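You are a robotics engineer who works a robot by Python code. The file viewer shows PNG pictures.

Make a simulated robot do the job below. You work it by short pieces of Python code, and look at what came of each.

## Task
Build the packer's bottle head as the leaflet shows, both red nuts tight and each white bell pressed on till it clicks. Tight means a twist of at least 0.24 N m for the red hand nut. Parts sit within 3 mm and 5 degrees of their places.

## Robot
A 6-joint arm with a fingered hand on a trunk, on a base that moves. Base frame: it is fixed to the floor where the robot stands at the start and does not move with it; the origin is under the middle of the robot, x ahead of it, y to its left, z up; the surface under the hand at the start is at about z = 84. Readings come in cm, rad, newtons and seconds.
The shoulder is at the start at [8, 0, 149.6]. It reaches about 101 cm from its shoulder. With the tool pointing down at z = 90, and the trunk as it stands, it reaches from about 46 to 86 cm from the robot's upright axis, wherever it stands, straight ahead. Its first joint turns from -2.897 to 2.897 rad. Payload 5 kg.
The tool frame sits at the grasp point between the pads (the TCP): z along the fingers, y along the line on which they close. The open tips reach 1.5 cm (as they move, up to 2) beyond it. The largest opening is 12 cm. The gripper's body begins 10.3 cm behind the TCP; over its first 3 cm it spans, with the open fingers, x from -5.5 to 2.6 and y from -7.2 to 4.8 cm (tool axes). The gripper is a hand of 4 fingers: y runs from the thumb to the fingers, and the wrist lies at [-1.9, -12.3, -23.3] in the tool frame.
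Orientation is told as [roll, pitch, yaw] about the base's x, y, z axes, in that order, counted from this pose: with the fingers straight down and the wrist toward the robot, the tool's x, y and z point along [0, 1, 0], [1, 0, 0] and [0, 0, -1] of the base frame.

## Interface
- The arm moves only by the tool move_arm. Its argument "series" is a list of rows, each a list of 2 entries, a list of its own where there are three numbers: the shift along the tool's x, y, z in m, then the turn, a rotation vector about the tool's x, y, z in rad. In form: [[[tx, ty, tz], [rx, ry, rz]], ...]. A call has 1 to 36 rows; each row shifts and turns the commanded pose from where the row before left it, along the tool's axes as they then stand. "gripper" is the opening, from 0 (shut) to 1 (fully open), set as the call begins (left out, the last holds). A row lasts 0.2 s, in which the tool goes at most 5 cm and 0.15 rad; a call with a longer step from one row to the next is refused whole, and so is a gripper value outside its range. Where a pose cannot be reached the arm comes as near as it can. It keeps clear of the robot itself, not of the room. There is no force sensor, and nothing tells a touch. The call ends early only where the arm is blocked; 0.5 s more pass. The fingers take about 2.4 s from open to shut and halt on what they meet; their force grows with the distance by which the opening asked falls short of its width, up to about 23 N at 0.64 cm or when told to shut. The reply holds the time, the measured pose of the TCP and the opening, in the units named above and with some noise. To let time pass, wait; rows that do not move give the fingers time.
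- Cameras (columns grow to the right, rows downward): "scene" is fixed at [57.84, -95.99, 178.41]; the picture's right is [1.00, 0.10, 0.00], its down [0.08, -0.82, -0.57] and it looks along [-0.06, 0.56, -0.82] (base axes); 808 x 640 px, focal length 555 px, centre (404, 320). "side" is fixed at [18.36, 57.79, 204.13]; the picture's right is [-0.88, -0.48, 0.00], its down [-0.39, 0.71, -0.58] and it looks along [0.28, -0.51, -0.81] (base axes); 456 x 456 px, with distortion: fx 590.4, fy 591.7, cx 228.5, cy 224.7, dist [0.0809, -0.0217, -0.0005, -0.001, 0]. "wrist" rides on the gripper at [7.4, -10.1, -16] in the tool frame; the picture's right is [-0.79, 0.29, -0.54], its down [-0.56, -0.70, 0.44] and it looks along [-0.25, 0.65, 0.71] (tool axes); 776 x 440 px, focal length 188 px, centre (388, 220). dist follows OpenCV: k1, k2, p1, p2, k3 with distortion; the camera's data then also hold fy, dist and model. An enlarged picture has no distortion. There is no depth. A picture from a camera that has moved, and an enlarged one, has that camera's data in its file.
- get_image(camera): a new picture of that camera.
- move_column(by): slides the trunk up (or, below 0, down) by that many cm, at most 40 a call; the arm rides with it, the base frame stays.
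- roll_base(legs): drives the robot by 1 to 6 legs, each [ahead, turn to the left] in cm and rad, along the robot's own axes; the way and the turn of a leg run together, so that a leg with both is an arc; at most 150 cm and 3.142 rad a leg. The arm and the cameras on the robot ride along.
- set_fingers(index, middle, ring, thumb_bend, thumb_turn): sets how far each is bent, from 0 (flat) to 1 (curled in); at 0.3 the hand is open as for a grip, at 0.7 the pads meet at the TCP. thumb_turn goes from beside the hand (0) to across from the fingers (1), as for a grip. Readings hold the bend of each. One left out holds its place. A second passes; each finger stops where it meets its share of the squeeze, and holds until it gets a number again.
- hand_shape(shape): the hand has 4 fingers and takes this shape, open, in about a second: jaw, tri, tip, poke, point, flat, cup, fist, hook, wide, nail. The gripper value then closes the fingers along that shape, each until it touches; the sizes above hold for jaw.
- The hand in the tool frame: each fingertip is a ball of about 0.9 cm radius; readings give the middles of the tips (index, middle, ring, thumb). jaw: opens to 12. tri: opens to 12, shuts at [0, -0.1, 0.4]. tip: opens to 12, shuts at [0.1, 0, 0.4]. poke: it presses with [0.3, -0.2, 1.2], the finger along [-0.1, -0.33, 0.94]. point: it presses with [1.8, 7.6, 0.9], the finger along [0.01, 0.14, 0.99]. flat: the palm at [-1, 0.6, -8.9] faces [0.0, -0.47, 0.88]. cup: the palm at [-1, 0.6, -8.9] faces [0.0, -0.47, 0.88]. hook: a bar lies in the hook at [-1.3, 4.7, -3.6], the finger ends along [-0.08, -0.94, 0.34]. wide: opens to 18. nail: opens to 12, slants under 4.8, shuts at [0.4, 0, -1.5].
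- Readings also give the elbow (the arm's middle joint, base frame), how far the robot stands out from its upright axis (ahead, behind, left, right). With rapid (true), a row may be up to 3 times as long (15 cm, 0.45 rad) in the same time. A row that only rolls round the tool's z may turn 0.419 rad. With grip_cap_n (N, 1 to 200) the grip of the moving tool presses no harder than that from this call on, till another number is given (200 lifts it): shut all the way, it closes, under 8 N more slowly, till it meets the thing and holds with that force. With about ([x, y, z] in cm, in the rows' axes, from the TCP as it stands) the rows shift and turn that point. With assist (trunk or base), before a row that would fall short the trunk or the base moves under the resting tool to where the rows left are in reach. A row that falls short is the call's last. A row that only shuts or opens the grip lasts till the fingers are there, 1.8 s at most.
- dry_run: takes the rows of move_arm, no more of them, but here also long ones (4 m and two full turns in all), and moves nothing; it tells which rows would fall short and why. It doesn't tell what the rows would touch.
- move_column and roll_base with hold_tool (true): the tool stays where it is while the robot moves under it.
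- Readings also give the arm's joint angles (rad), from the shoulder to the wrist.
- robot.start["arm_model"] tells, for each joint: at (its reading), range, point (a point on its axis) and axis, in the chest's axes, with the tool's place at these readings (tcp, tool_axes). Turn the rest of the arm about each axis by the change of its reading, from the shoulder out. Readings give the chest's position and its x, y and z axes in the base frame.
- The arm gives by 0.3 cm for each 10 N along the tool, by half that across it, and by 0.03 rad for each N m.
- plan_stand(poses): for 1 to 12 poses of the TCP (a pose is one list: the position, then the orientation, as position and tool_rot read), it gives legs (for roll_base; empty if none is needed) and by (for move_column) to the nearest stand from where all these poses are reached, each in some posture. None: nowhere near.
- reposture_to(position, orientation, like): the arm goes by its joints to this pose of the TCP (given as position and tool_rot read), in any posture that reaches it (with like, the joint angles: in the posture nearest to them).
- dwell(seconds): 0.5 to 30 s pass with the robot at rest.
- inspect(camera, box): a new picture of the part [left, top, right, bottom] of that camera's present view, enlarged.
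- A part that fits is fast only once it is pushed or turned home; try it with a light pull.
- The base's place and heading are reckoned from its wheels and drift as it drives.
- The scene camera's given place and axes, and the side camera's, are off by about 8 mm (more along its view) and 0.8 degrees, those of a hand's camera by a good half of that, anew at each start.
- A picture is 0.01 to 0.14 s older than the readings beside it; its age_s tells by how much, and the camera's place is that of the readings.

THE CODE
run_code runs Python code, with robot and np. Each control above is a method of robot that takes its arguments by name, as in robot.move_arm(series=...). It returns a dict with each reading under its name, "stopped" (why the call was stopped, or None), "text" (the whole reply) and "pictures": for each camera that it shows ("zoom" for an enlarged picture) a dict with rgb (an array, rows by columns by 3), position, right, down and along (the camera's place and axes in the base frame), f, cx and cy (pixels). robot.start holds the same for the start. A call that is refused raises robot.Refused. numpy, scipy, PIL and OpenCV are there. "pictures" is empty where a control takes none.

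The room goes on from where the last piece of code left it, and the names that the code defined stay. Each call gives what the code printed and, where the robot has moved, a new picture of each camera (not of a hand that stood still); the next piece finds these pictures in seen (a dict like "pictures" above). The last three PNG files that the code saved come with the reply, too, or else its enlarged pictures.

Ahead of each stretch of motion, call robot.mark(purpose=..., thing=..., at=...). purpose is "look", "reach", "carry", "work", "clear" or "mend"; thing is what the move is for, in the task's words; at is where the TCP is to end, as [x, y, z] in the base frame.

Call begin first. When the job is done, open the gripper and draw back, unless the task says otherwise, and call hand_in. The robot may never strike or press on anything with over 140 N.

Request:
begin()

```text
The code runs in /workdir/runs/start0.
t: 0.0
position: [41.87, -57.85, 115.51]
tool_rot: [-0.001, -0.002, -0.001]
finger_gap: 11.97
shape: jaw
bend: [0.3, 0.3, 0.3, 0.3, 0.97]
fingertips: [[0.88, 6.78, 0.44], [-1.44, 6.86, 0.5], [-3.6, 6.89, -0.02], [0.03, -6.88, 0.21]]
joint angles: [1.225, 0.822, 0.0, 1.286, 0.621, -1.806, -0.981]
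elbow: [19.14, -30.54, 124.82]
trunk travel left (down, up): [-77.5, 6.5]
robot x, y, heading: [-0.28, -0.19, -0.004]
stands out: [51.1, 29.6, 33.8, 65.3]
chest position: [0.04, -0.0, 149.58]
chest axes: [[1.0, 0.0, -0.0001], [0.0, 1.0, 0.0002], [0.0001, -0.0002, 1.0]]
at 0 s; pictures: scene, wrist, side
```

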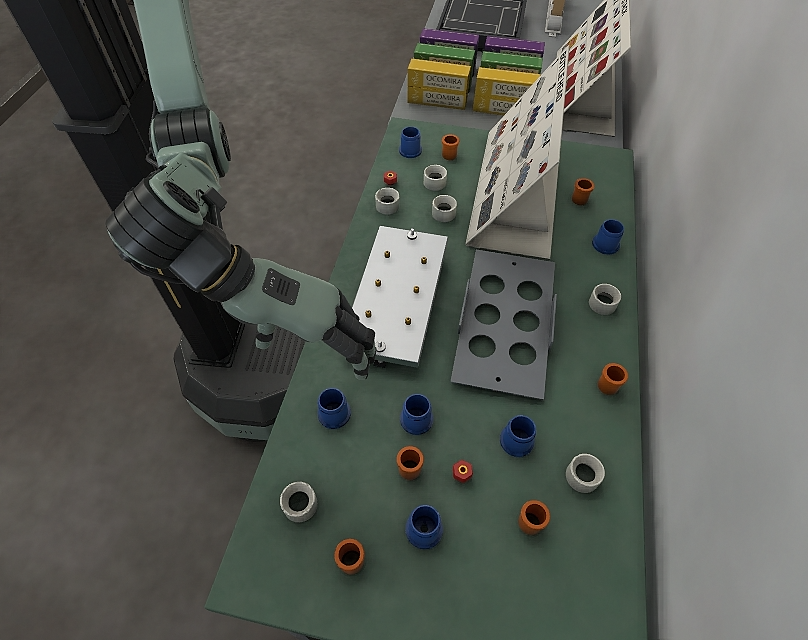

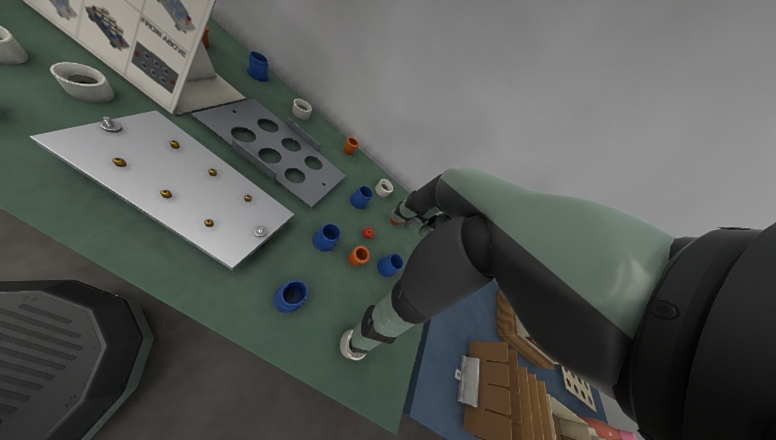

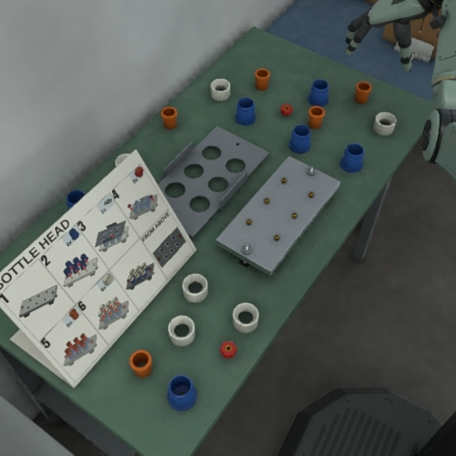

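```python
from PIL import Image
import os
print(robot.start.keys())
print(robot.start['arm_model'])
for k,v in robot.start['pictures'].items(): print(k,{a:b for a,b in v.items() if a!='rgb'})
r=robot.inspect(camera='side',box=[0,140,200,340])
z=r['pictures']['zoom']; print(z['rgb'].shape, {a:b for a,b in z.items() if a!='rgb'})
Image.fromarray(z['rgb']).save('a.png')
r=robot.inspect(camera='side',box=[0,220,180,400])
Image.fromarray(r['pictures']['zoom']['rgb']).save('b.png')
r=robot.inspect(camera='scene',box=[440,40,640,260])
Image.fromarray(r['pictures']['zoom']['rgb']).save('c.png')
```

```text
dict_keys(['stopped', 'text', 't', 'position', 'tool_rot', 'finger_gap', 'shape', 'bend', 'fingertips', 'joint angles', 'elbow', 'trunk travel left (down, up)', 'robot x, y, heading', 'stands out', 'chest position', 'chest axes', 'pictures', 'arm_model'])
{'at': [1.22487, 0.82153, 0.0, 1.28683, 0.62099, -1.80659, -0.98122], 'range': [[-2.86234, 2.86234], [-1.15192, 2.16421], [0.0, 0.0], [0.03491, 2.56563], [-2.86234, 2.86234], [-2.00713, 2.00713], [-3.00197, 3.00197]], 'point': [[7.99, 0.04, 10.51], [7.99, 0.03, 0.01], [11.02, -8.38, -8.31], [18.99, -30.49, -24.88], [22.83, -41.15, -22.64], [29.56, -59.82, -10.8], [33.77, -59.82, -16.39]], 'axis': [[0.0001, -0.0002, -1.0], [-0.9408, -0.3391, 0.0], [0.0, 0.0, 0.0], [-0.9408, -0.3391, 0.0], [0.2912, -0.808, 0.5122], [-0.6641, -0.5561, -0.4997], [0.6015, -0.0006, -0.7988]], 'slides': [False, False, False, False, False, False, False], 'tcp': [41.85, -57.89, -34.1], 'tool_axes': [[0.0002, 1.0, -0.0005], [1.0, -0.0002, -0.0003], [-0.0003, -0.0005, -1.0]]}
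scene {'position': array([ 57.84, -95.99, 178.41]), 'right': array([0.9951, 0.0985, 0.    ]), 'down': array([ 0.0812, -0.8205, -0.5659]), 'along': array([-0.0558,  0.5631, -0.8245]), 'f': 555.0, 'cx': 404.0, 'cy': 320.0, 'age_s': 0.05}
wrist {'position': array([ 31.79, -50.36, 131.49]), 'right': array([ 0.2893, -0.7898,  0.541 ]), 'down': array([-0.6996, -0.5601, -0.4436]), 'along': array([ 0.6534, -0.2501, -0.7145]), 'f': 188.1, 'cx': 388.0, 'cy': 220.0, 'age_s': 0.048}
side {'position': array([ 18.36,  57.79, 204.13]), 'right': array([-0.8758, -0.4827,  0.    ]), 'down': array([-0.392 ,  0.7113, -0.5834]), 'along': array([ 0.2816, -0.511 , -0.8122]), 'f': 590.4, 'cx': 228.5, 'cy': 224.7, 'fy': 591.7, 'dist': array([ 0.0809, -0.0217, -0.0005, -0.001 ,  0.    ]), 'model': 'radial', 'age_s': 0.02}
(456, 456, 3) {'position': array([ 18.36,  57.79, 204.13]), 'right': array([-0.8758, -0.4827,  0.    ]), 'down': array([-0.392 ,  0.7113, -0.5834]), 'along': array([ 0.2816, -0.511 , -0.8122]), 'f': 1353.1, 'cx': 519.1, 'cy': 193.1, 'age_s': 0.02}
at 0 s; pictures: a.png, b.png, c.png
```

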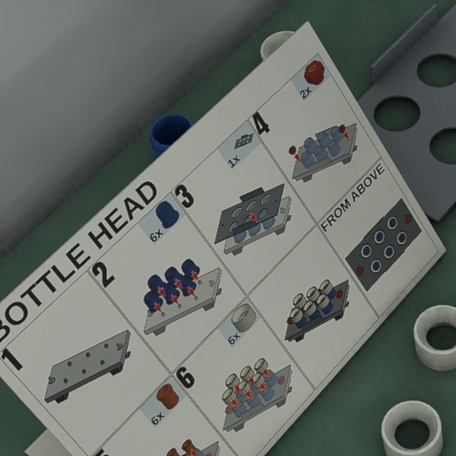

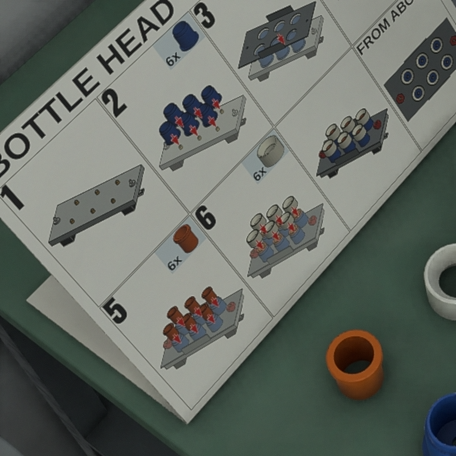

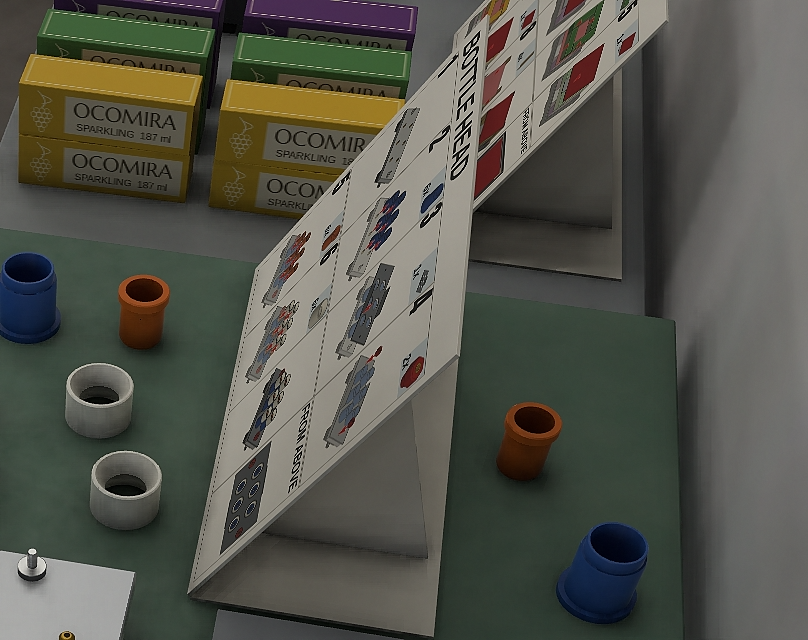

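```python
def zoom(cam,box,name=None,scale=1):
    r=robot.inspect(camera=cam,box=[int(b) for b in box])
    z=r['pictures']['zoom']
    if name:
        im=Image.fromarray(z['rgb'])
        if scale!=1: im=im.resize((int(im.width*scale),int(im.height*scale)),Image.LANCZOS)
        im.save(name)
    return z
zs=[zoom('side',b)['rgb'] for b in ([40,220,116,296],[85,185,161,261],[110,160,186,236],[120,220,196,296])]
Image.fromarray(np.vstack([np.hstack(zs[:2]),np.hstack(zs[2:])])).resize((1368,1368),Image.LANCZOS).save('a.png')
zs=[zoom('side',b)['rgb'] for b in ([40,295,116,371],[75,265,151,341],[105,240,181,316],[0,260,76,336])]
Image.fromarray(np.vstack([np.hstack(zs[:2]),np.hstack(zs[2:])])).resize((1368,1368),Image.LANCZOS).save('b.png')
z=zoom('scene',[330,200,590,410],'c.png',1.5)
```

```text
at 0 s; pictures: a.png, b.png, c.png
```

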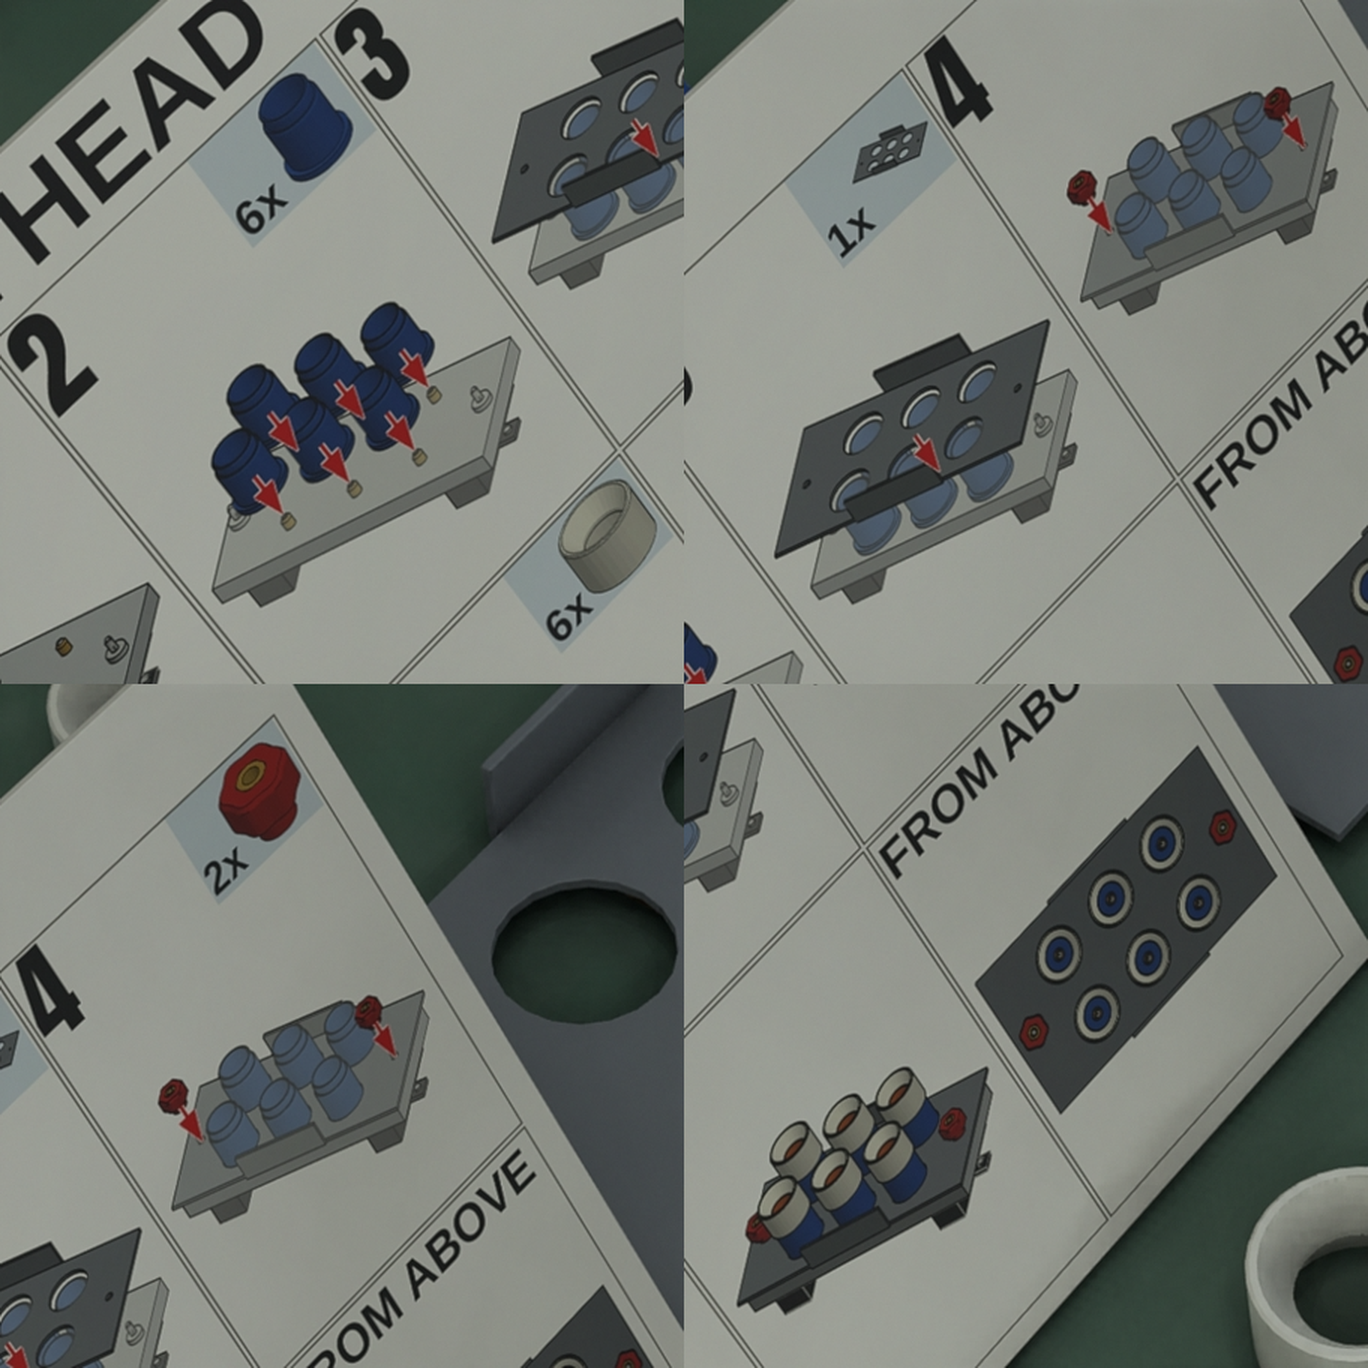

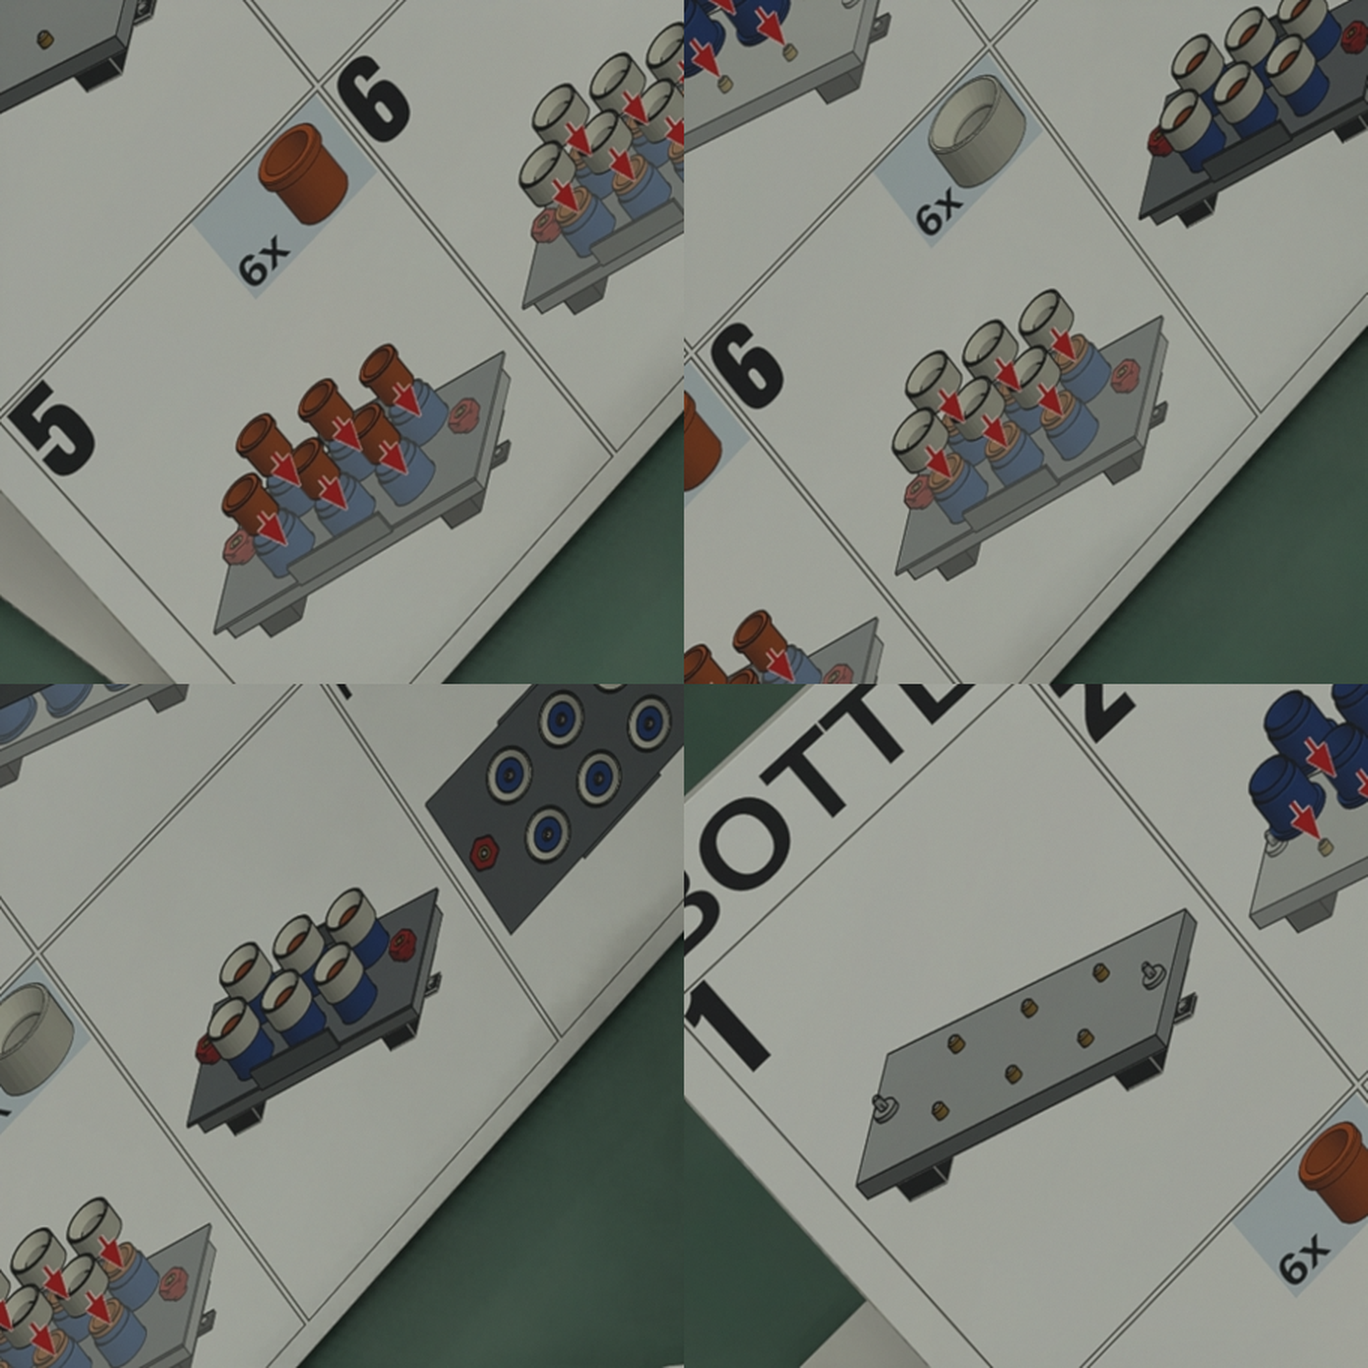

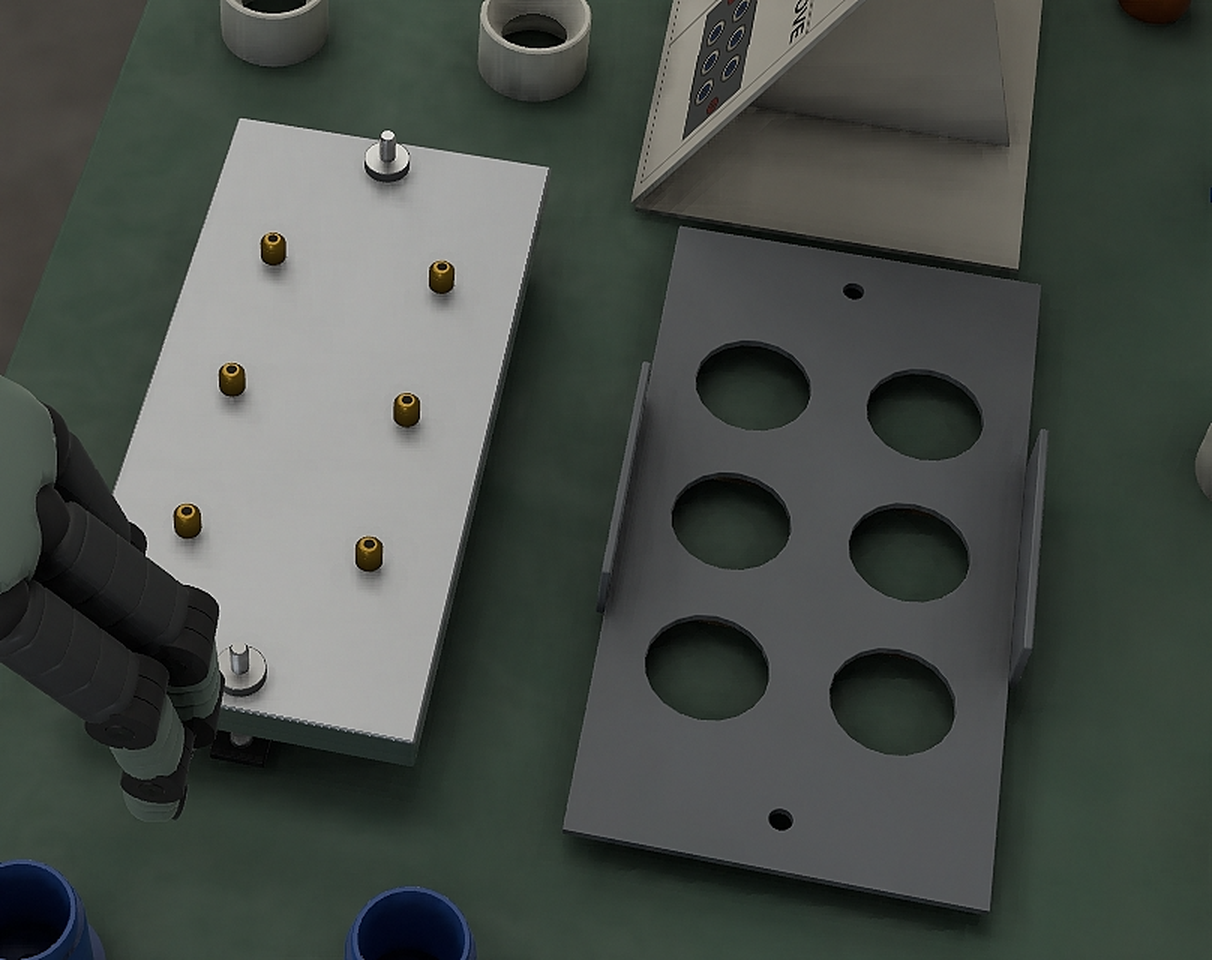

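```python
z=zoom('scene',[270,380,490,590],'a.png',1.6)
z=zoom('scene',[440,350,650,560],'b.png',1.6)
z=zoom('scene',[350,115,485,250],'c.png',1.6)
```

```text
at 0 s; pictures: a.png, b.png, c.png
```

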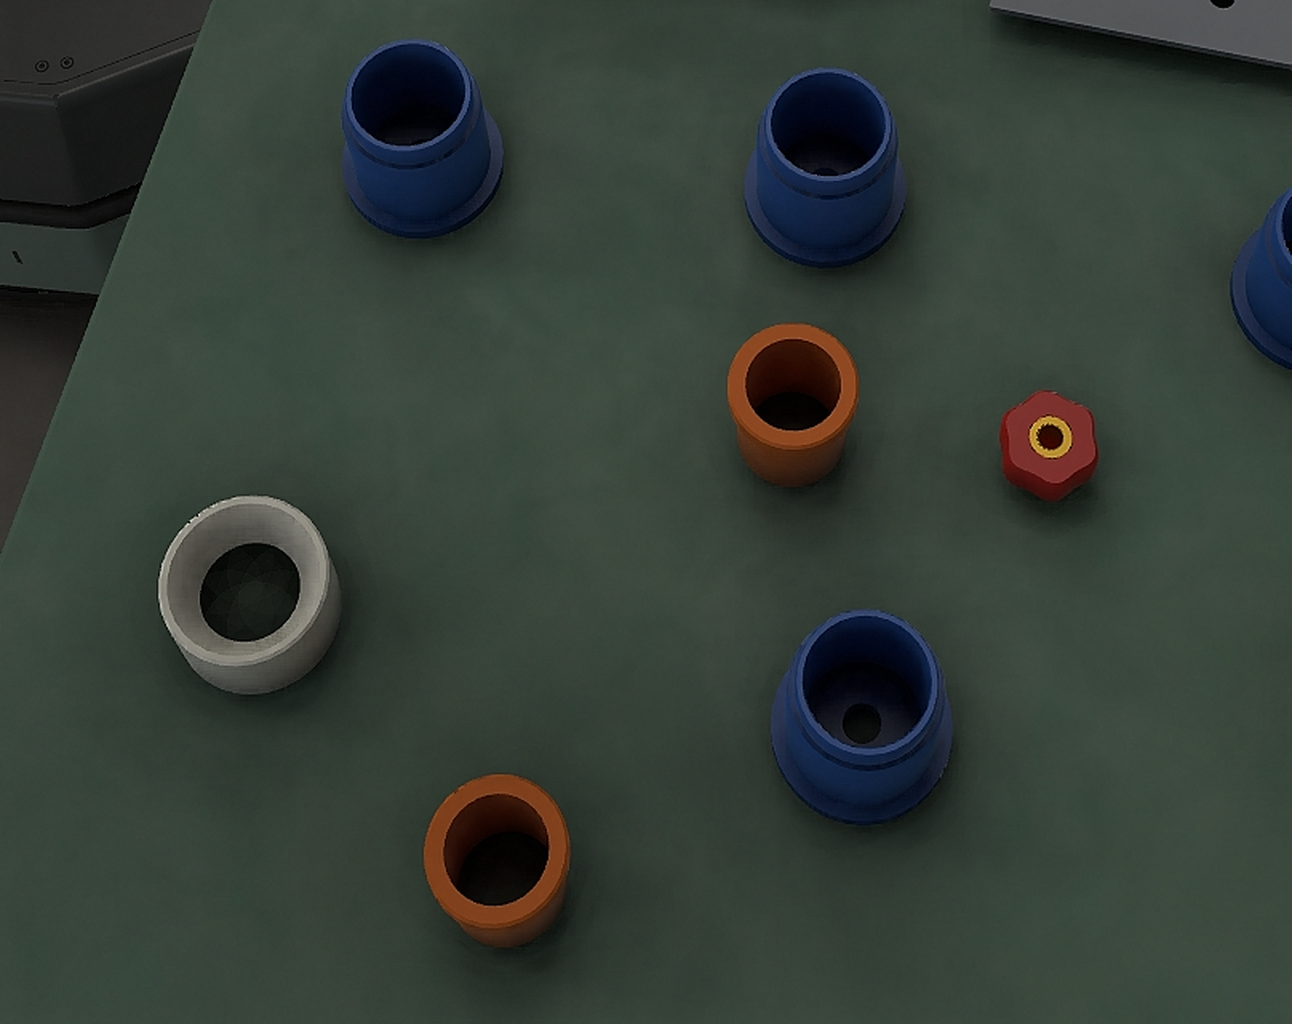

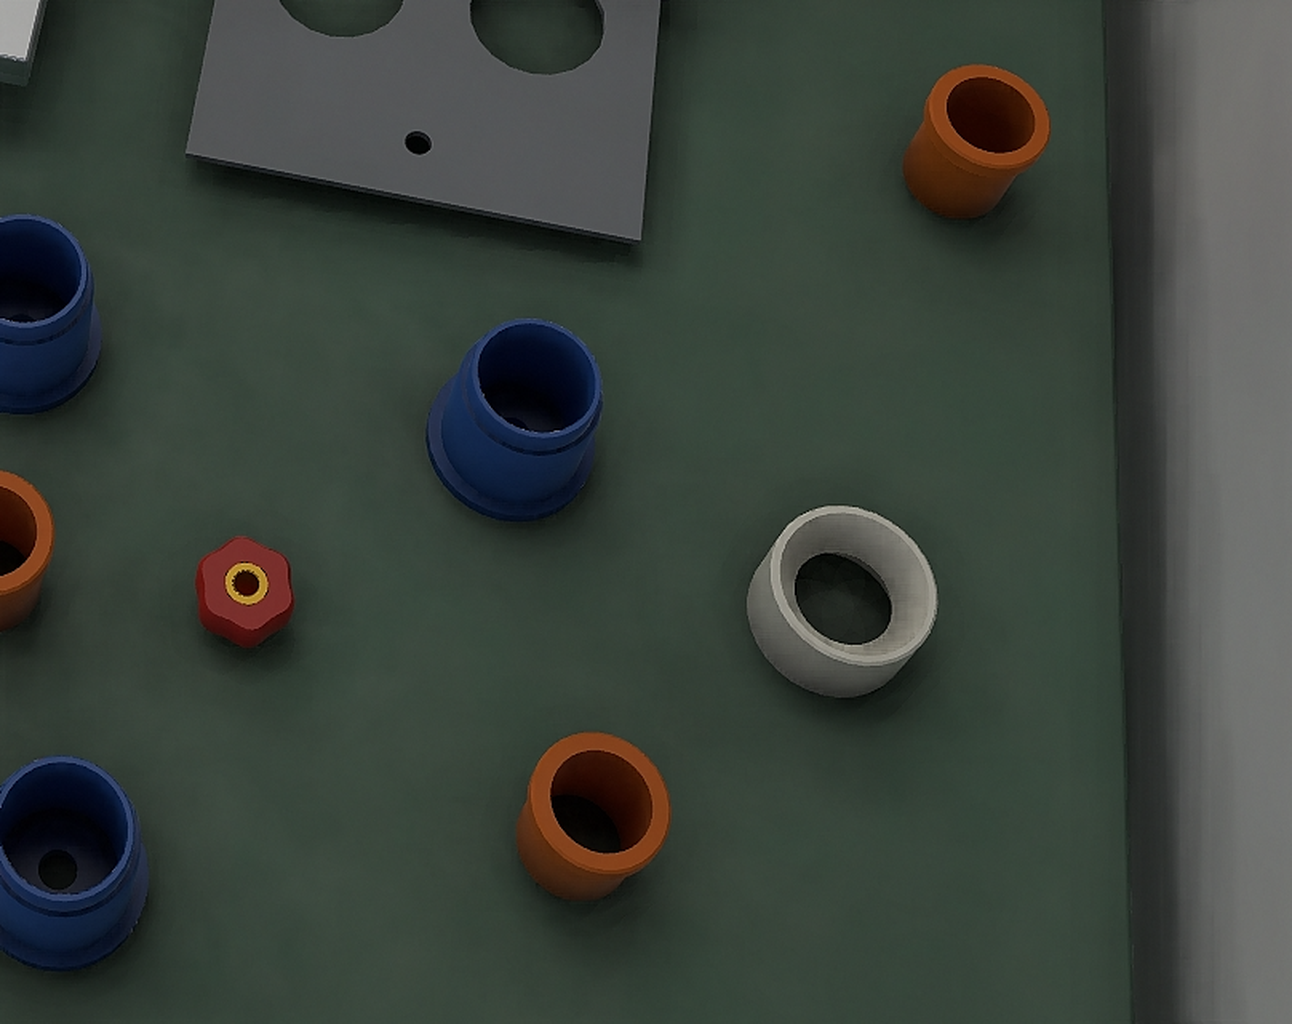

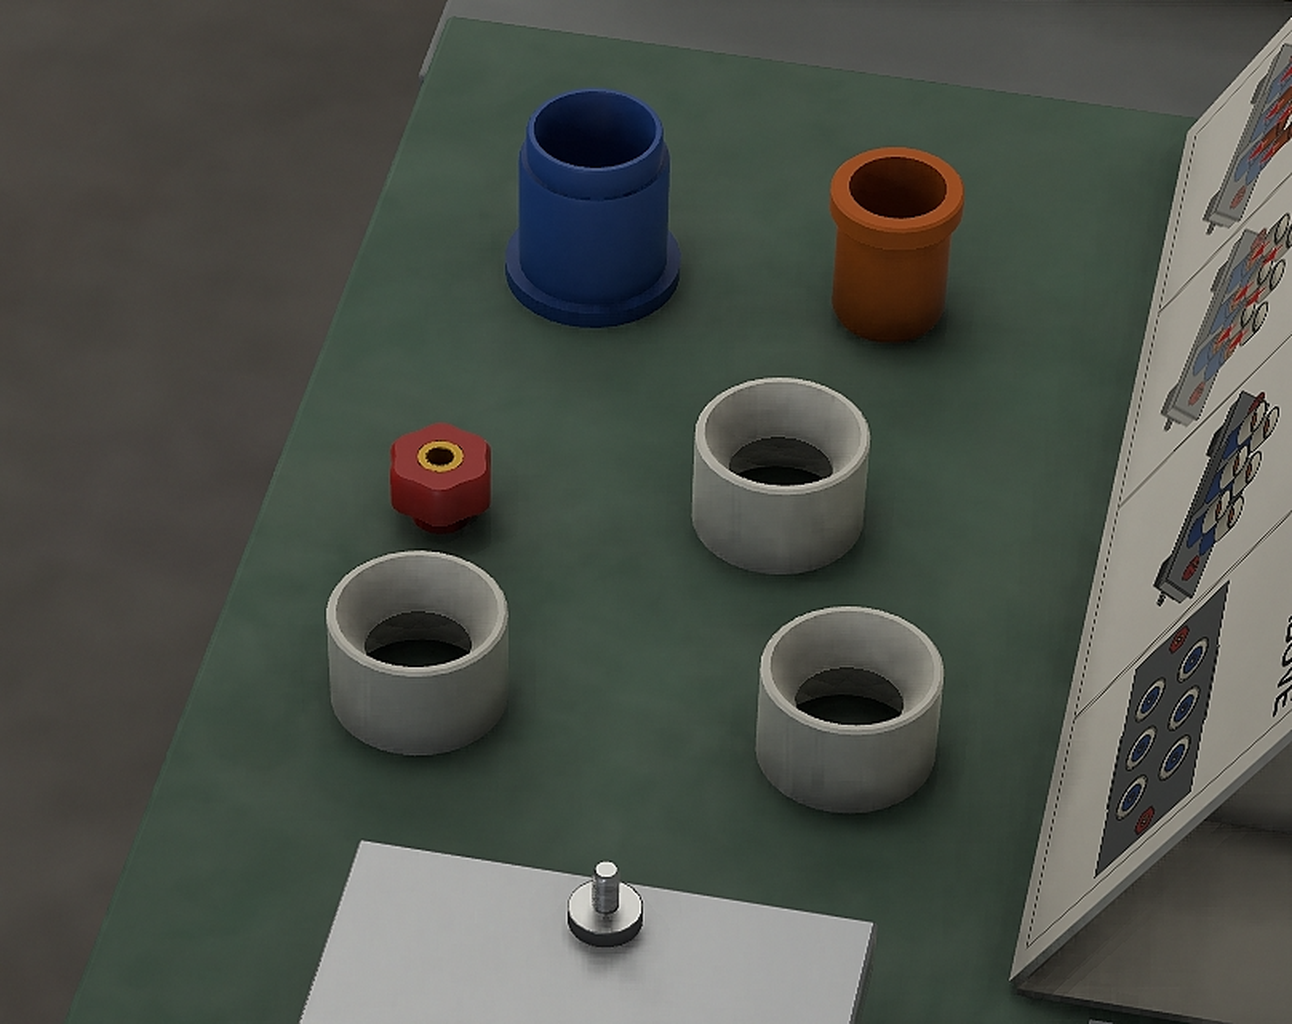

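```python
import cv2, pickle
from scipy.optimize import least_squares
from scipy.spatial.transform import Rotation as Rot
NOM={'scene':(555.,404.,320.,808,640),'side':(590.4,228.5,224.7,456,456),'wrist':(188.1,388.,220.,776,440)}
def mosaic(cam,box,S=6):
    # returns an undistorted picture with f=S*f0, of the box
    f0,cx0,cy0,W,H=NOM[cam]
    l,t,r,b=box
    tw,th=W//S,H//S
    out=np.zeros(((b-t)*S,(r-l)*S,3),np.float32); wt=np.zeros(out.shape[:2],np.float32)
    F=f0*S; CX=(cx0-l)*S; CY=(cy0-t)*S
    nx=max(1,int(np.ceil((r-l-tw)/(tw-8)))+1); ny=max(1,int(np.ceil((b-t-th)/(th-8)))+1)
    for y in np.linspace(t,max(t,b-th),ny):
        for x in np.linspace(l,max(l,r-tw),nx):
            x=int(min(x,W-tw));y=int(min(y,H-th))
            z=zoom(cam,[x,y,x+tw,y+th])
            s=F/z['f']
            # pixel centre convention: continuous coordinate = index+0.5
            M=np.array([[s,0,CX-0.5+s*(0.5-z['cx'])],[0,s,CY-0.5+s*(0.5-z['cy'])]])
            h,w=z['rgb'].shape[:2]
            m=np.minimum.outer(np.minimum(np.arange(h),np.arange(h)[::-1]),np.minimum(np.arange(w),np.arange(w)[::-1])).astype(np.float32)
            m=np.clip(m,0,20)+1e-3
            ww=cv2.warpAffine(m,M,(out.shape[1],out.shape[0]))
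            out+=cv2.warpAffine(z['rgb'].astype(np.float32),M,(out.shape[1],out.shape[0]),flags=cv2.INTER_CUBIC,borderMode=cv2.BORDER_REPLICATE)*ww[...,None]; wt+=ww
    out/=np.maximum(wt,1e-6)[...,None]
    return dict(rgb=np.clip(out,0,255).astype(np.uint8),f=F,cx=CX,cy=CY,position=z['position'],right=z['right'],down=z['down'],along=z['along'],cam=cam)
import time
t0=time.time()
M0={}
M0['scene']=mosaic('scene',[200,100,670,640]); print(time.time()-t0)
M0['side']=mosaic('side',[0,0,456,456]); print(time.time()-t0)
M0['wrist']=mosaic('wrist',[0,0,480,440],S=4); print(time.time()-t0)
pickle.dump(M0,open('M0.pkl','wb'))
for k,n in zip(M0,'abc'):
    im=Image.fromarray(M0[k]['rgb']); print(k,im.size); im.resize((im.width//2,im.height//2),Image.LANCZOS).save(n+'.png')
z=zoom('scene',[300,300,434,406]); print({a:b for a,b in z.items() if a!='rgb'},z['rgb'].shape)
```

```text
75.53152704238892
216.79915046691895
235.83033061027527
scene (2820, 3240)
side (2736, 2736)
wrist (1920, 1760)
{'position': array([ 57.84, -95.99, 178.41]), 'right': array([0.9951, 0.0985, 0.    ]), 'down': array([ 0.0812, -0.8205, -0.5659]), 'along': array([-0.0558,  0.5631, -0.8245]), 'f': 3346.7, 'cx': 627.1, 'cy': 121.0, 'age_s': 0.05} (640, 808, 3)
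at 0 s; pictures: a.png, b.png, c.png
```

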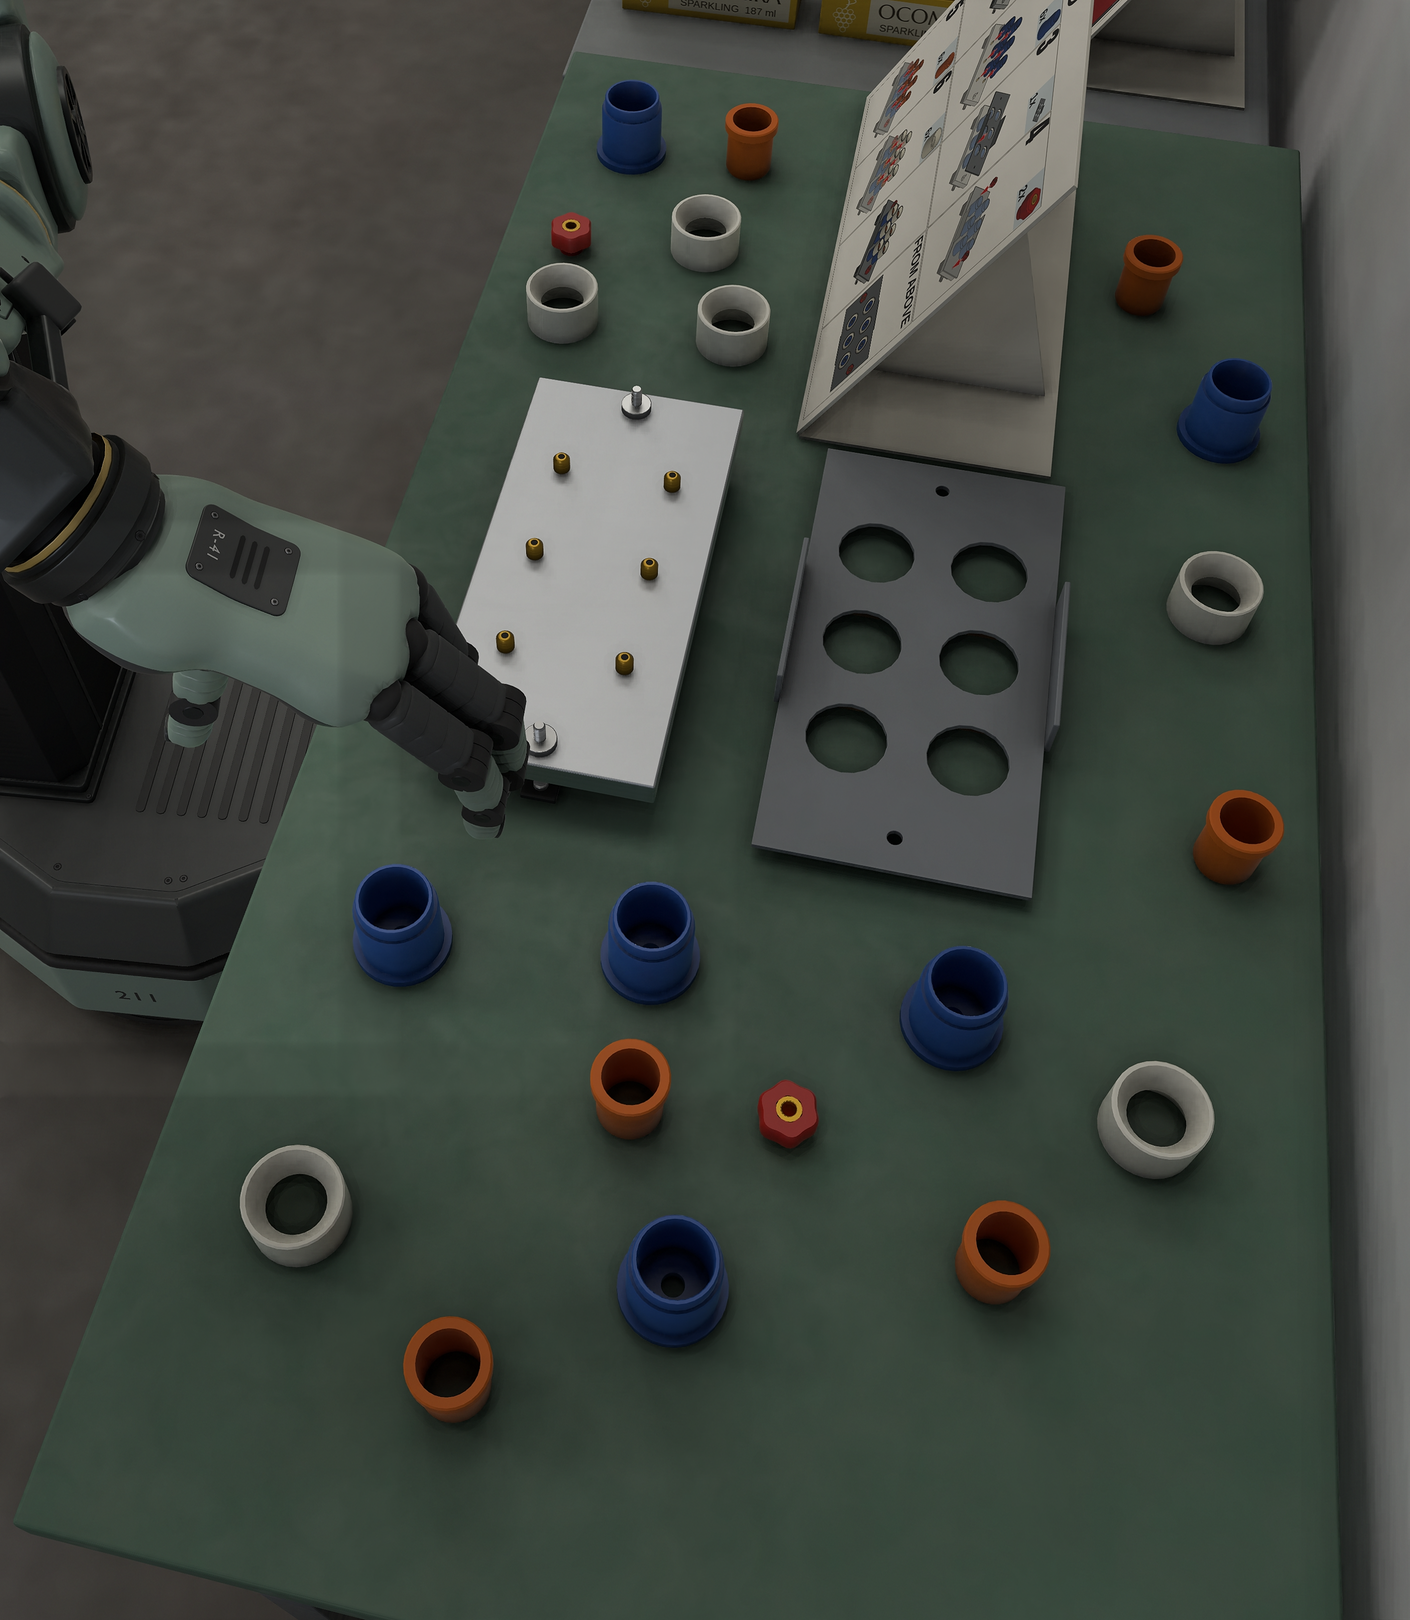

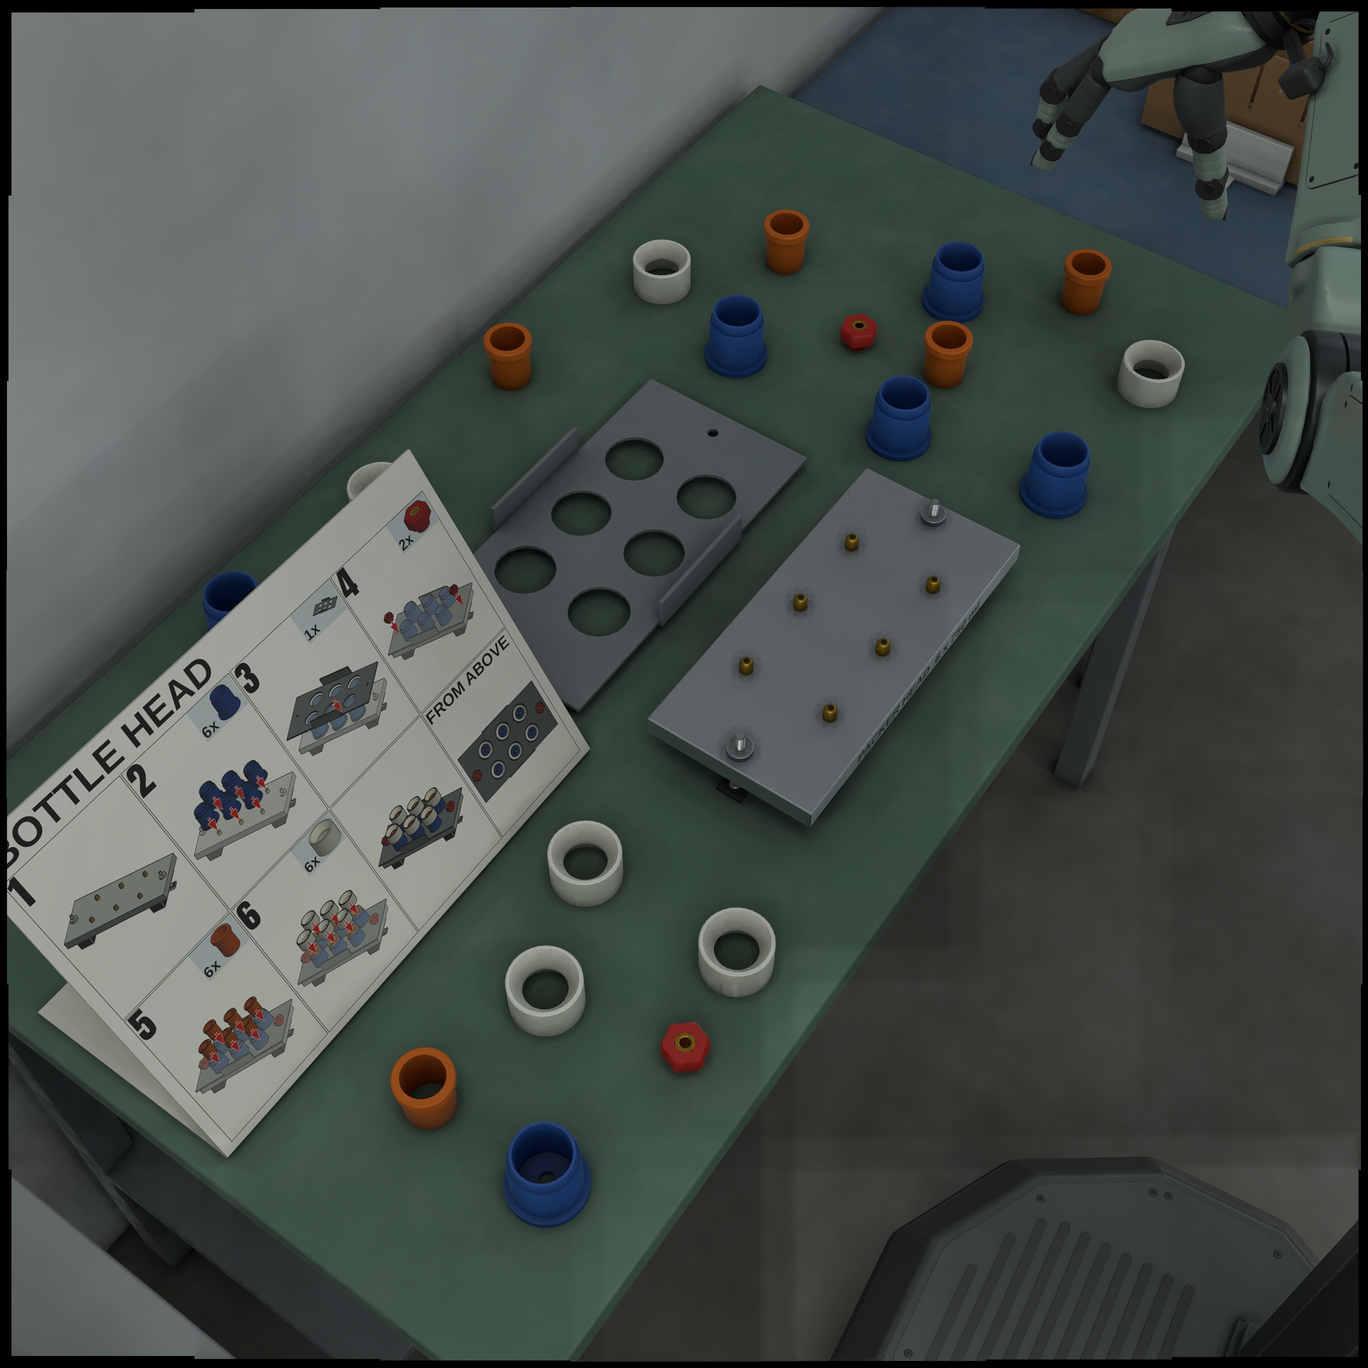

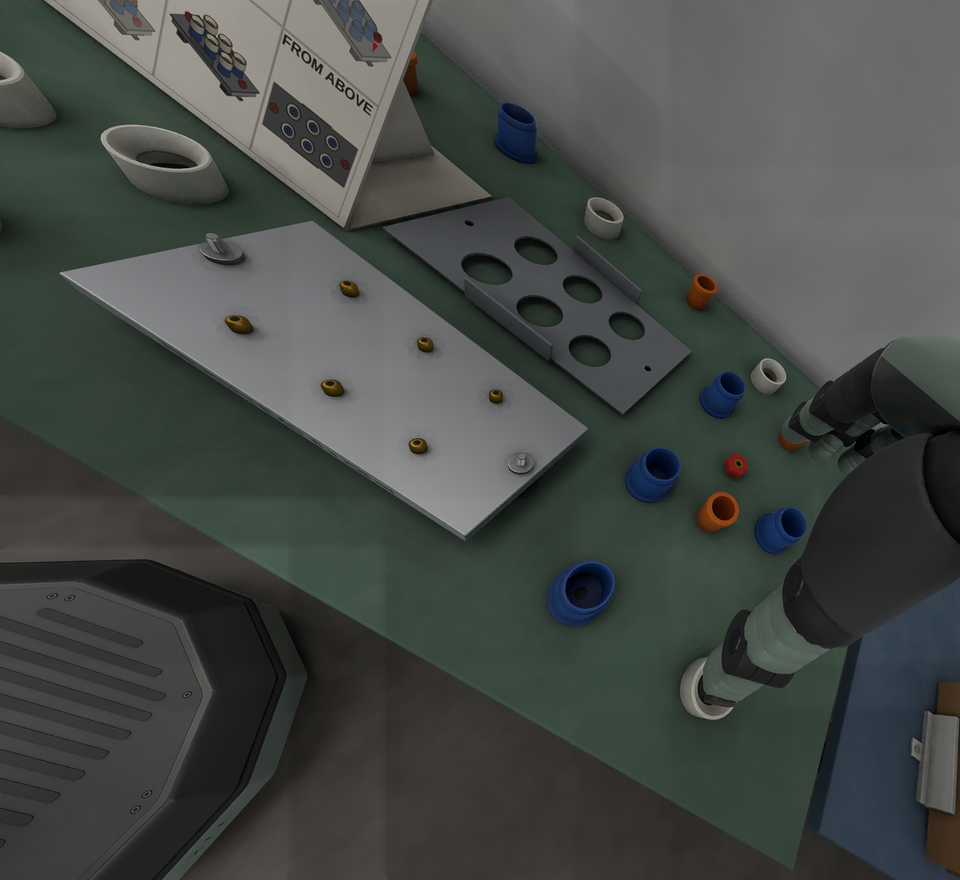

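```python
obs0={
'scene':dict(N1=(561,457),N2=(672,475),N3=(534,542),N4=(649,562),N5=(505,635),N6=(624,656),A=(540,378),B=(742,410),C=(655,787),S1=(636,389),S2=(539,725),
   P1=(828,449),P2=(1065,487),P3=(1032,897),P4=(752,845),H1=(942,491),H2=(894,837),T1=(15,1523),
   b1=(396,896),b2=(654,912),b3=(968,978),b4=(678,1254),b5=(632,97),b6=(1241,381),
   o1=(630,1072),o2=(448,1362),o3=(1006,1238),o4=(1246,820),o5=(751,118),o6=(1152,253),
   w1=(293,1193),w2=(1163,1106),w3=(1221,582),w4=(562,285),w5=(733,309),w6=(706,216),n1=(789,1108),n2=(571,225)),
'side':dict(N1=(830,708),N2=(746,661),N3=(883,642),N4=(800,597),N5=(933,579),N6=(852,537),A=(811,815),B=(648,719),C=(867,469),D=(1020,546),S1=(741,737),S2=(935,502),
   P1=(580,709),P3=(651,379),P4=(807,458),H2=(713,433),
   b1=(1063,449),b2=(904,392),b3=(737,310),b4=(959,256),b5=(544,1153),b6=(231,592),
   o1=(949,337),o2=(1088,264),o3=(787,223),o4=(508,339),o5=(424,1075),
   w1=(1154,360),w2=(662,257),w4=(737,938),w5=(585,850),w6=(544,977),n1=(859,325),n2=(685,1042)),
'wrist':dict(N1=(234,319),N2=(347,285),N3=(330,384),N4=(425,341),N5=(418,442),N6=(496,393),A=(60,273),B=(312,222),C=(588,429),D=(465,536),S1=(211,236),S2=(522,456),
   P1=(384,228),P2=(508,197),P3=(690,352),P4=(624,413),H1=(469,223),H2=(647,368),T1=(793,868),
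   b1=(588,586),b2=(661,464),b3=(731,383),b4=(791,522),b6=(517,113),o1=(724,505),o4=(705,283),w2=(771,370),w3=(604,209),w5=(156,147),n1=(739,465))}
def camRT(p,corr=None):
    R=np.array([p['right'],p['down'],p['along']],float)
    u,s,vt=np.linalg.svd(R); R=u@vt
    c=np.array(p['position'],float)
    if corr is not None:
        # corr: shift in camera axes (cm), rotation in camera axes
        c=c+R.T@corr[:3]; R=Rot.from_rotvec(corr[3:6]).as_matrix()@R
    return R,c
def proj(p,X,corr=None):
    R,c=camRT(p,corr); Y=(np.atleast_2d(X)-c)@R.T
    return np.stack([p['cx']+p['f']*Y[:,0]/Y[:,2],p['cy']+p['f']*Y[:,1]/Y[:,2]],1)
def ray(p,uv,corr=None):
    R,c=camRT(p,corr); d=R.T@np.array([(uv[0]-p['cx'])/p['f'],(uv[1]-p['cy'])/p['f'],1]); return c,d/np.linalg.norm(d)
def onz(p,uv,z,corr=None):
    c,d=ray(p,uv,corr); return c+d*(z-c[2])/d[2]
names=sorted(set().union(*[set(o) for o in obs0.values()]))
def init(n):
    for c in obs0:
        if n in obs0[c]: return onz(M0[c],np.array(obs0[c][n])*2+1,88)
X0=np.array([init(n) for n in names])
cams=['scene','side','wrist']
def res(v):
    C=v[:18].reshape(3,6); X=v[18:].reshape(-1,3); r=[]
    for i,c in enumerate(cams):
        idx=[names.index(n) for n in obs0[c]]
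        r+=list(((proj(M0[c],X[idx],C[i])-(np.array(list(obs0[c].values()))*2+1))/2).ravel())
        s=0.55 if c=='wrist' else 1
        r+=list(C[i,:3]/(0.6*s))+list(C[i,3:]/(0.009*s))
    for g in (['N1','N2','N3','N4','N5','N6'],list('ABCD'),['P1','P2','P3','P4','H1','H2'],['b%d'%i for i in range(1,7)],['o%d'%i for i in range(1,7)],['w%d'%i for i in range(1,7)],['n1','n2'],['S1','S2']):
        zz=X[[names.index(n) for n in g],2]; r+=list((zz-zz.mean())/0.02)
    return np.array(r)
sol=least_squares(res,np.r_[np.zeros(18),X0.ravel()],loss='soft_l1')
np.set_printoptions(precision=3,suppress=True,linewidth=150)
print(sol.x[:18].reshape(3,6), np.sqrt(np.mean(sol.fun**2)))
PT=dict(zip(names,sol.x[18:].reshape(-1,3))); CORR=dict(zip(cams,sol.x[:18].reshape(3,6)))
for n in names: print(n,PT[n])
```

```text
[[-0.408  0.314  0.086 -0.011 -0.002  0.009]
 [ 0.768 -0.372 -0.406 -0.005  0.001  0.002]
 [-0.098 -0.255  0.17   0.003 -0.001 -0.004]] 0.5335769635023262
A [43.488 -9.08  89.053]
B [ 58.651 -10.738  89.055]
C [ 55.116 -43.259  89.055]
D [ 39.857 -41.599  89.054]
H1 [ 73.699 -14.006  85.771]
H2 [ 70.419 -43.286  85.771]
N1 [ 46.181 -17.808  90.381]
N2 [ 54.103 -18.697  90.379]
N3 [ 45.32  -25.73   90.381]
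N4 [ 53.252 -26.624  90.382]
N5 [ 44.499 -33.655  90.383]
N6 [ 52.351 -34.501  90.383]
P1 [ 65.255 -10.849  85.771]
P2 [ 82.66  -12.595  85.77 ]
P3 [ 78.896 -46.607  85.769]
P4 [ 61.526 -44.816  85.769]
S1 [ 50.854 -11.499  91.193]
S2 [ 47.66  -40.816  91.193]
T1 [ 26.732 -86.732  84.065]
b1 [ 40.64  -52.872  90.052]
b2 [ 55.839 -52.319  90.056]
b3 [ 74.07  -54.524  90.057]
b4 [ 58.868 -71.608  90.054]
b5 [47.049 23.746 90.048]
b6 [94.88  -4.552 90.05 ]
n1 [ 64.519 -61.939  86.607]
n2 [43.379 10.893 86.607]
o1 [ 55.453 -61.823  89.287]
o2 [ 47.826 -77.89   89.281]
o3 [ 75.956 -68.743  89.287]
o4 [ 91.376 -41.734  89.282]
o5 [57.358 22.85  89.288]
o6 [89.801  9.623 89.285]
w1 [ 37.928 -69.951  87.759]
w2 [ 85.238 -59.995  87.761]
w3 [ 92.374 -21.882  87.76 ]
w4 [43.73   2.346 87.765]
w5 [57.29   1.309 87.76 ]
w6 [54.463 11.877 87.762]
at 0 s; pictures: none, as the robot has not moved
```

```python
def crop(p,center,half,scale=2,corr=None):
    uv=proj(p,center,corr)[0]; u,v=int(uv[0]),int(uv[1])
    hx,hy=(half,half) if np.isscalar(half) else half
    M=np.array([[scale,0,scale*(hx-u)+(scale-1)/2],[0,scale,scale*(hy-v)+(scale-1)/2]],float)
    im=cv2.warpAffine(p['rgb'],M,(int(2*hx*scale),int(2*hy*scale)),flags=cv2.INTER_CUBIC)
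    q=dict(p); q['rgb']=im; q['f']=p['f']*scale; q['cx']=(p['cx']-u+hx)*scale; q['cy']=(p['cy']-v+hy)*scale
    return q
def gam(im,g=0.6): return (255*(im/255.)**g).astype(np.uint8)
a=crop(M0['scene'],[72,-29,86],(400,480),1.5,CORR['scene'])
Image.fromarray(gam(a['rgb'])).save('a.png')
b=crop(M0['side'],[72,-29,86],(400,380),1.7,CORR['side'])
Image.fromarray(gam(b['rgb'])).save('b.png')
zw=zoom('wrist',[185,92,355,212]); Image.fromarray(gam(zw['rgb'])).resize((1552,880),Image.LANCZOS).save('c.png')
print([{k:v for k,v in q.items() if k in('f','cx','cy')} for q in (a,b,zw)])
```

```text
[{'f': 4995.0, 'cx': -324.0, 'cy': 738.0}, {'f': 6022.079999999999, 'cx': 902.6999999999999, 'cy': 1139.3399999999997}, {'f': 689.6, 'cx': 820.7, 'cy': 469.3}]
at 0 s; pictures: a.png, b.png, c.png
```

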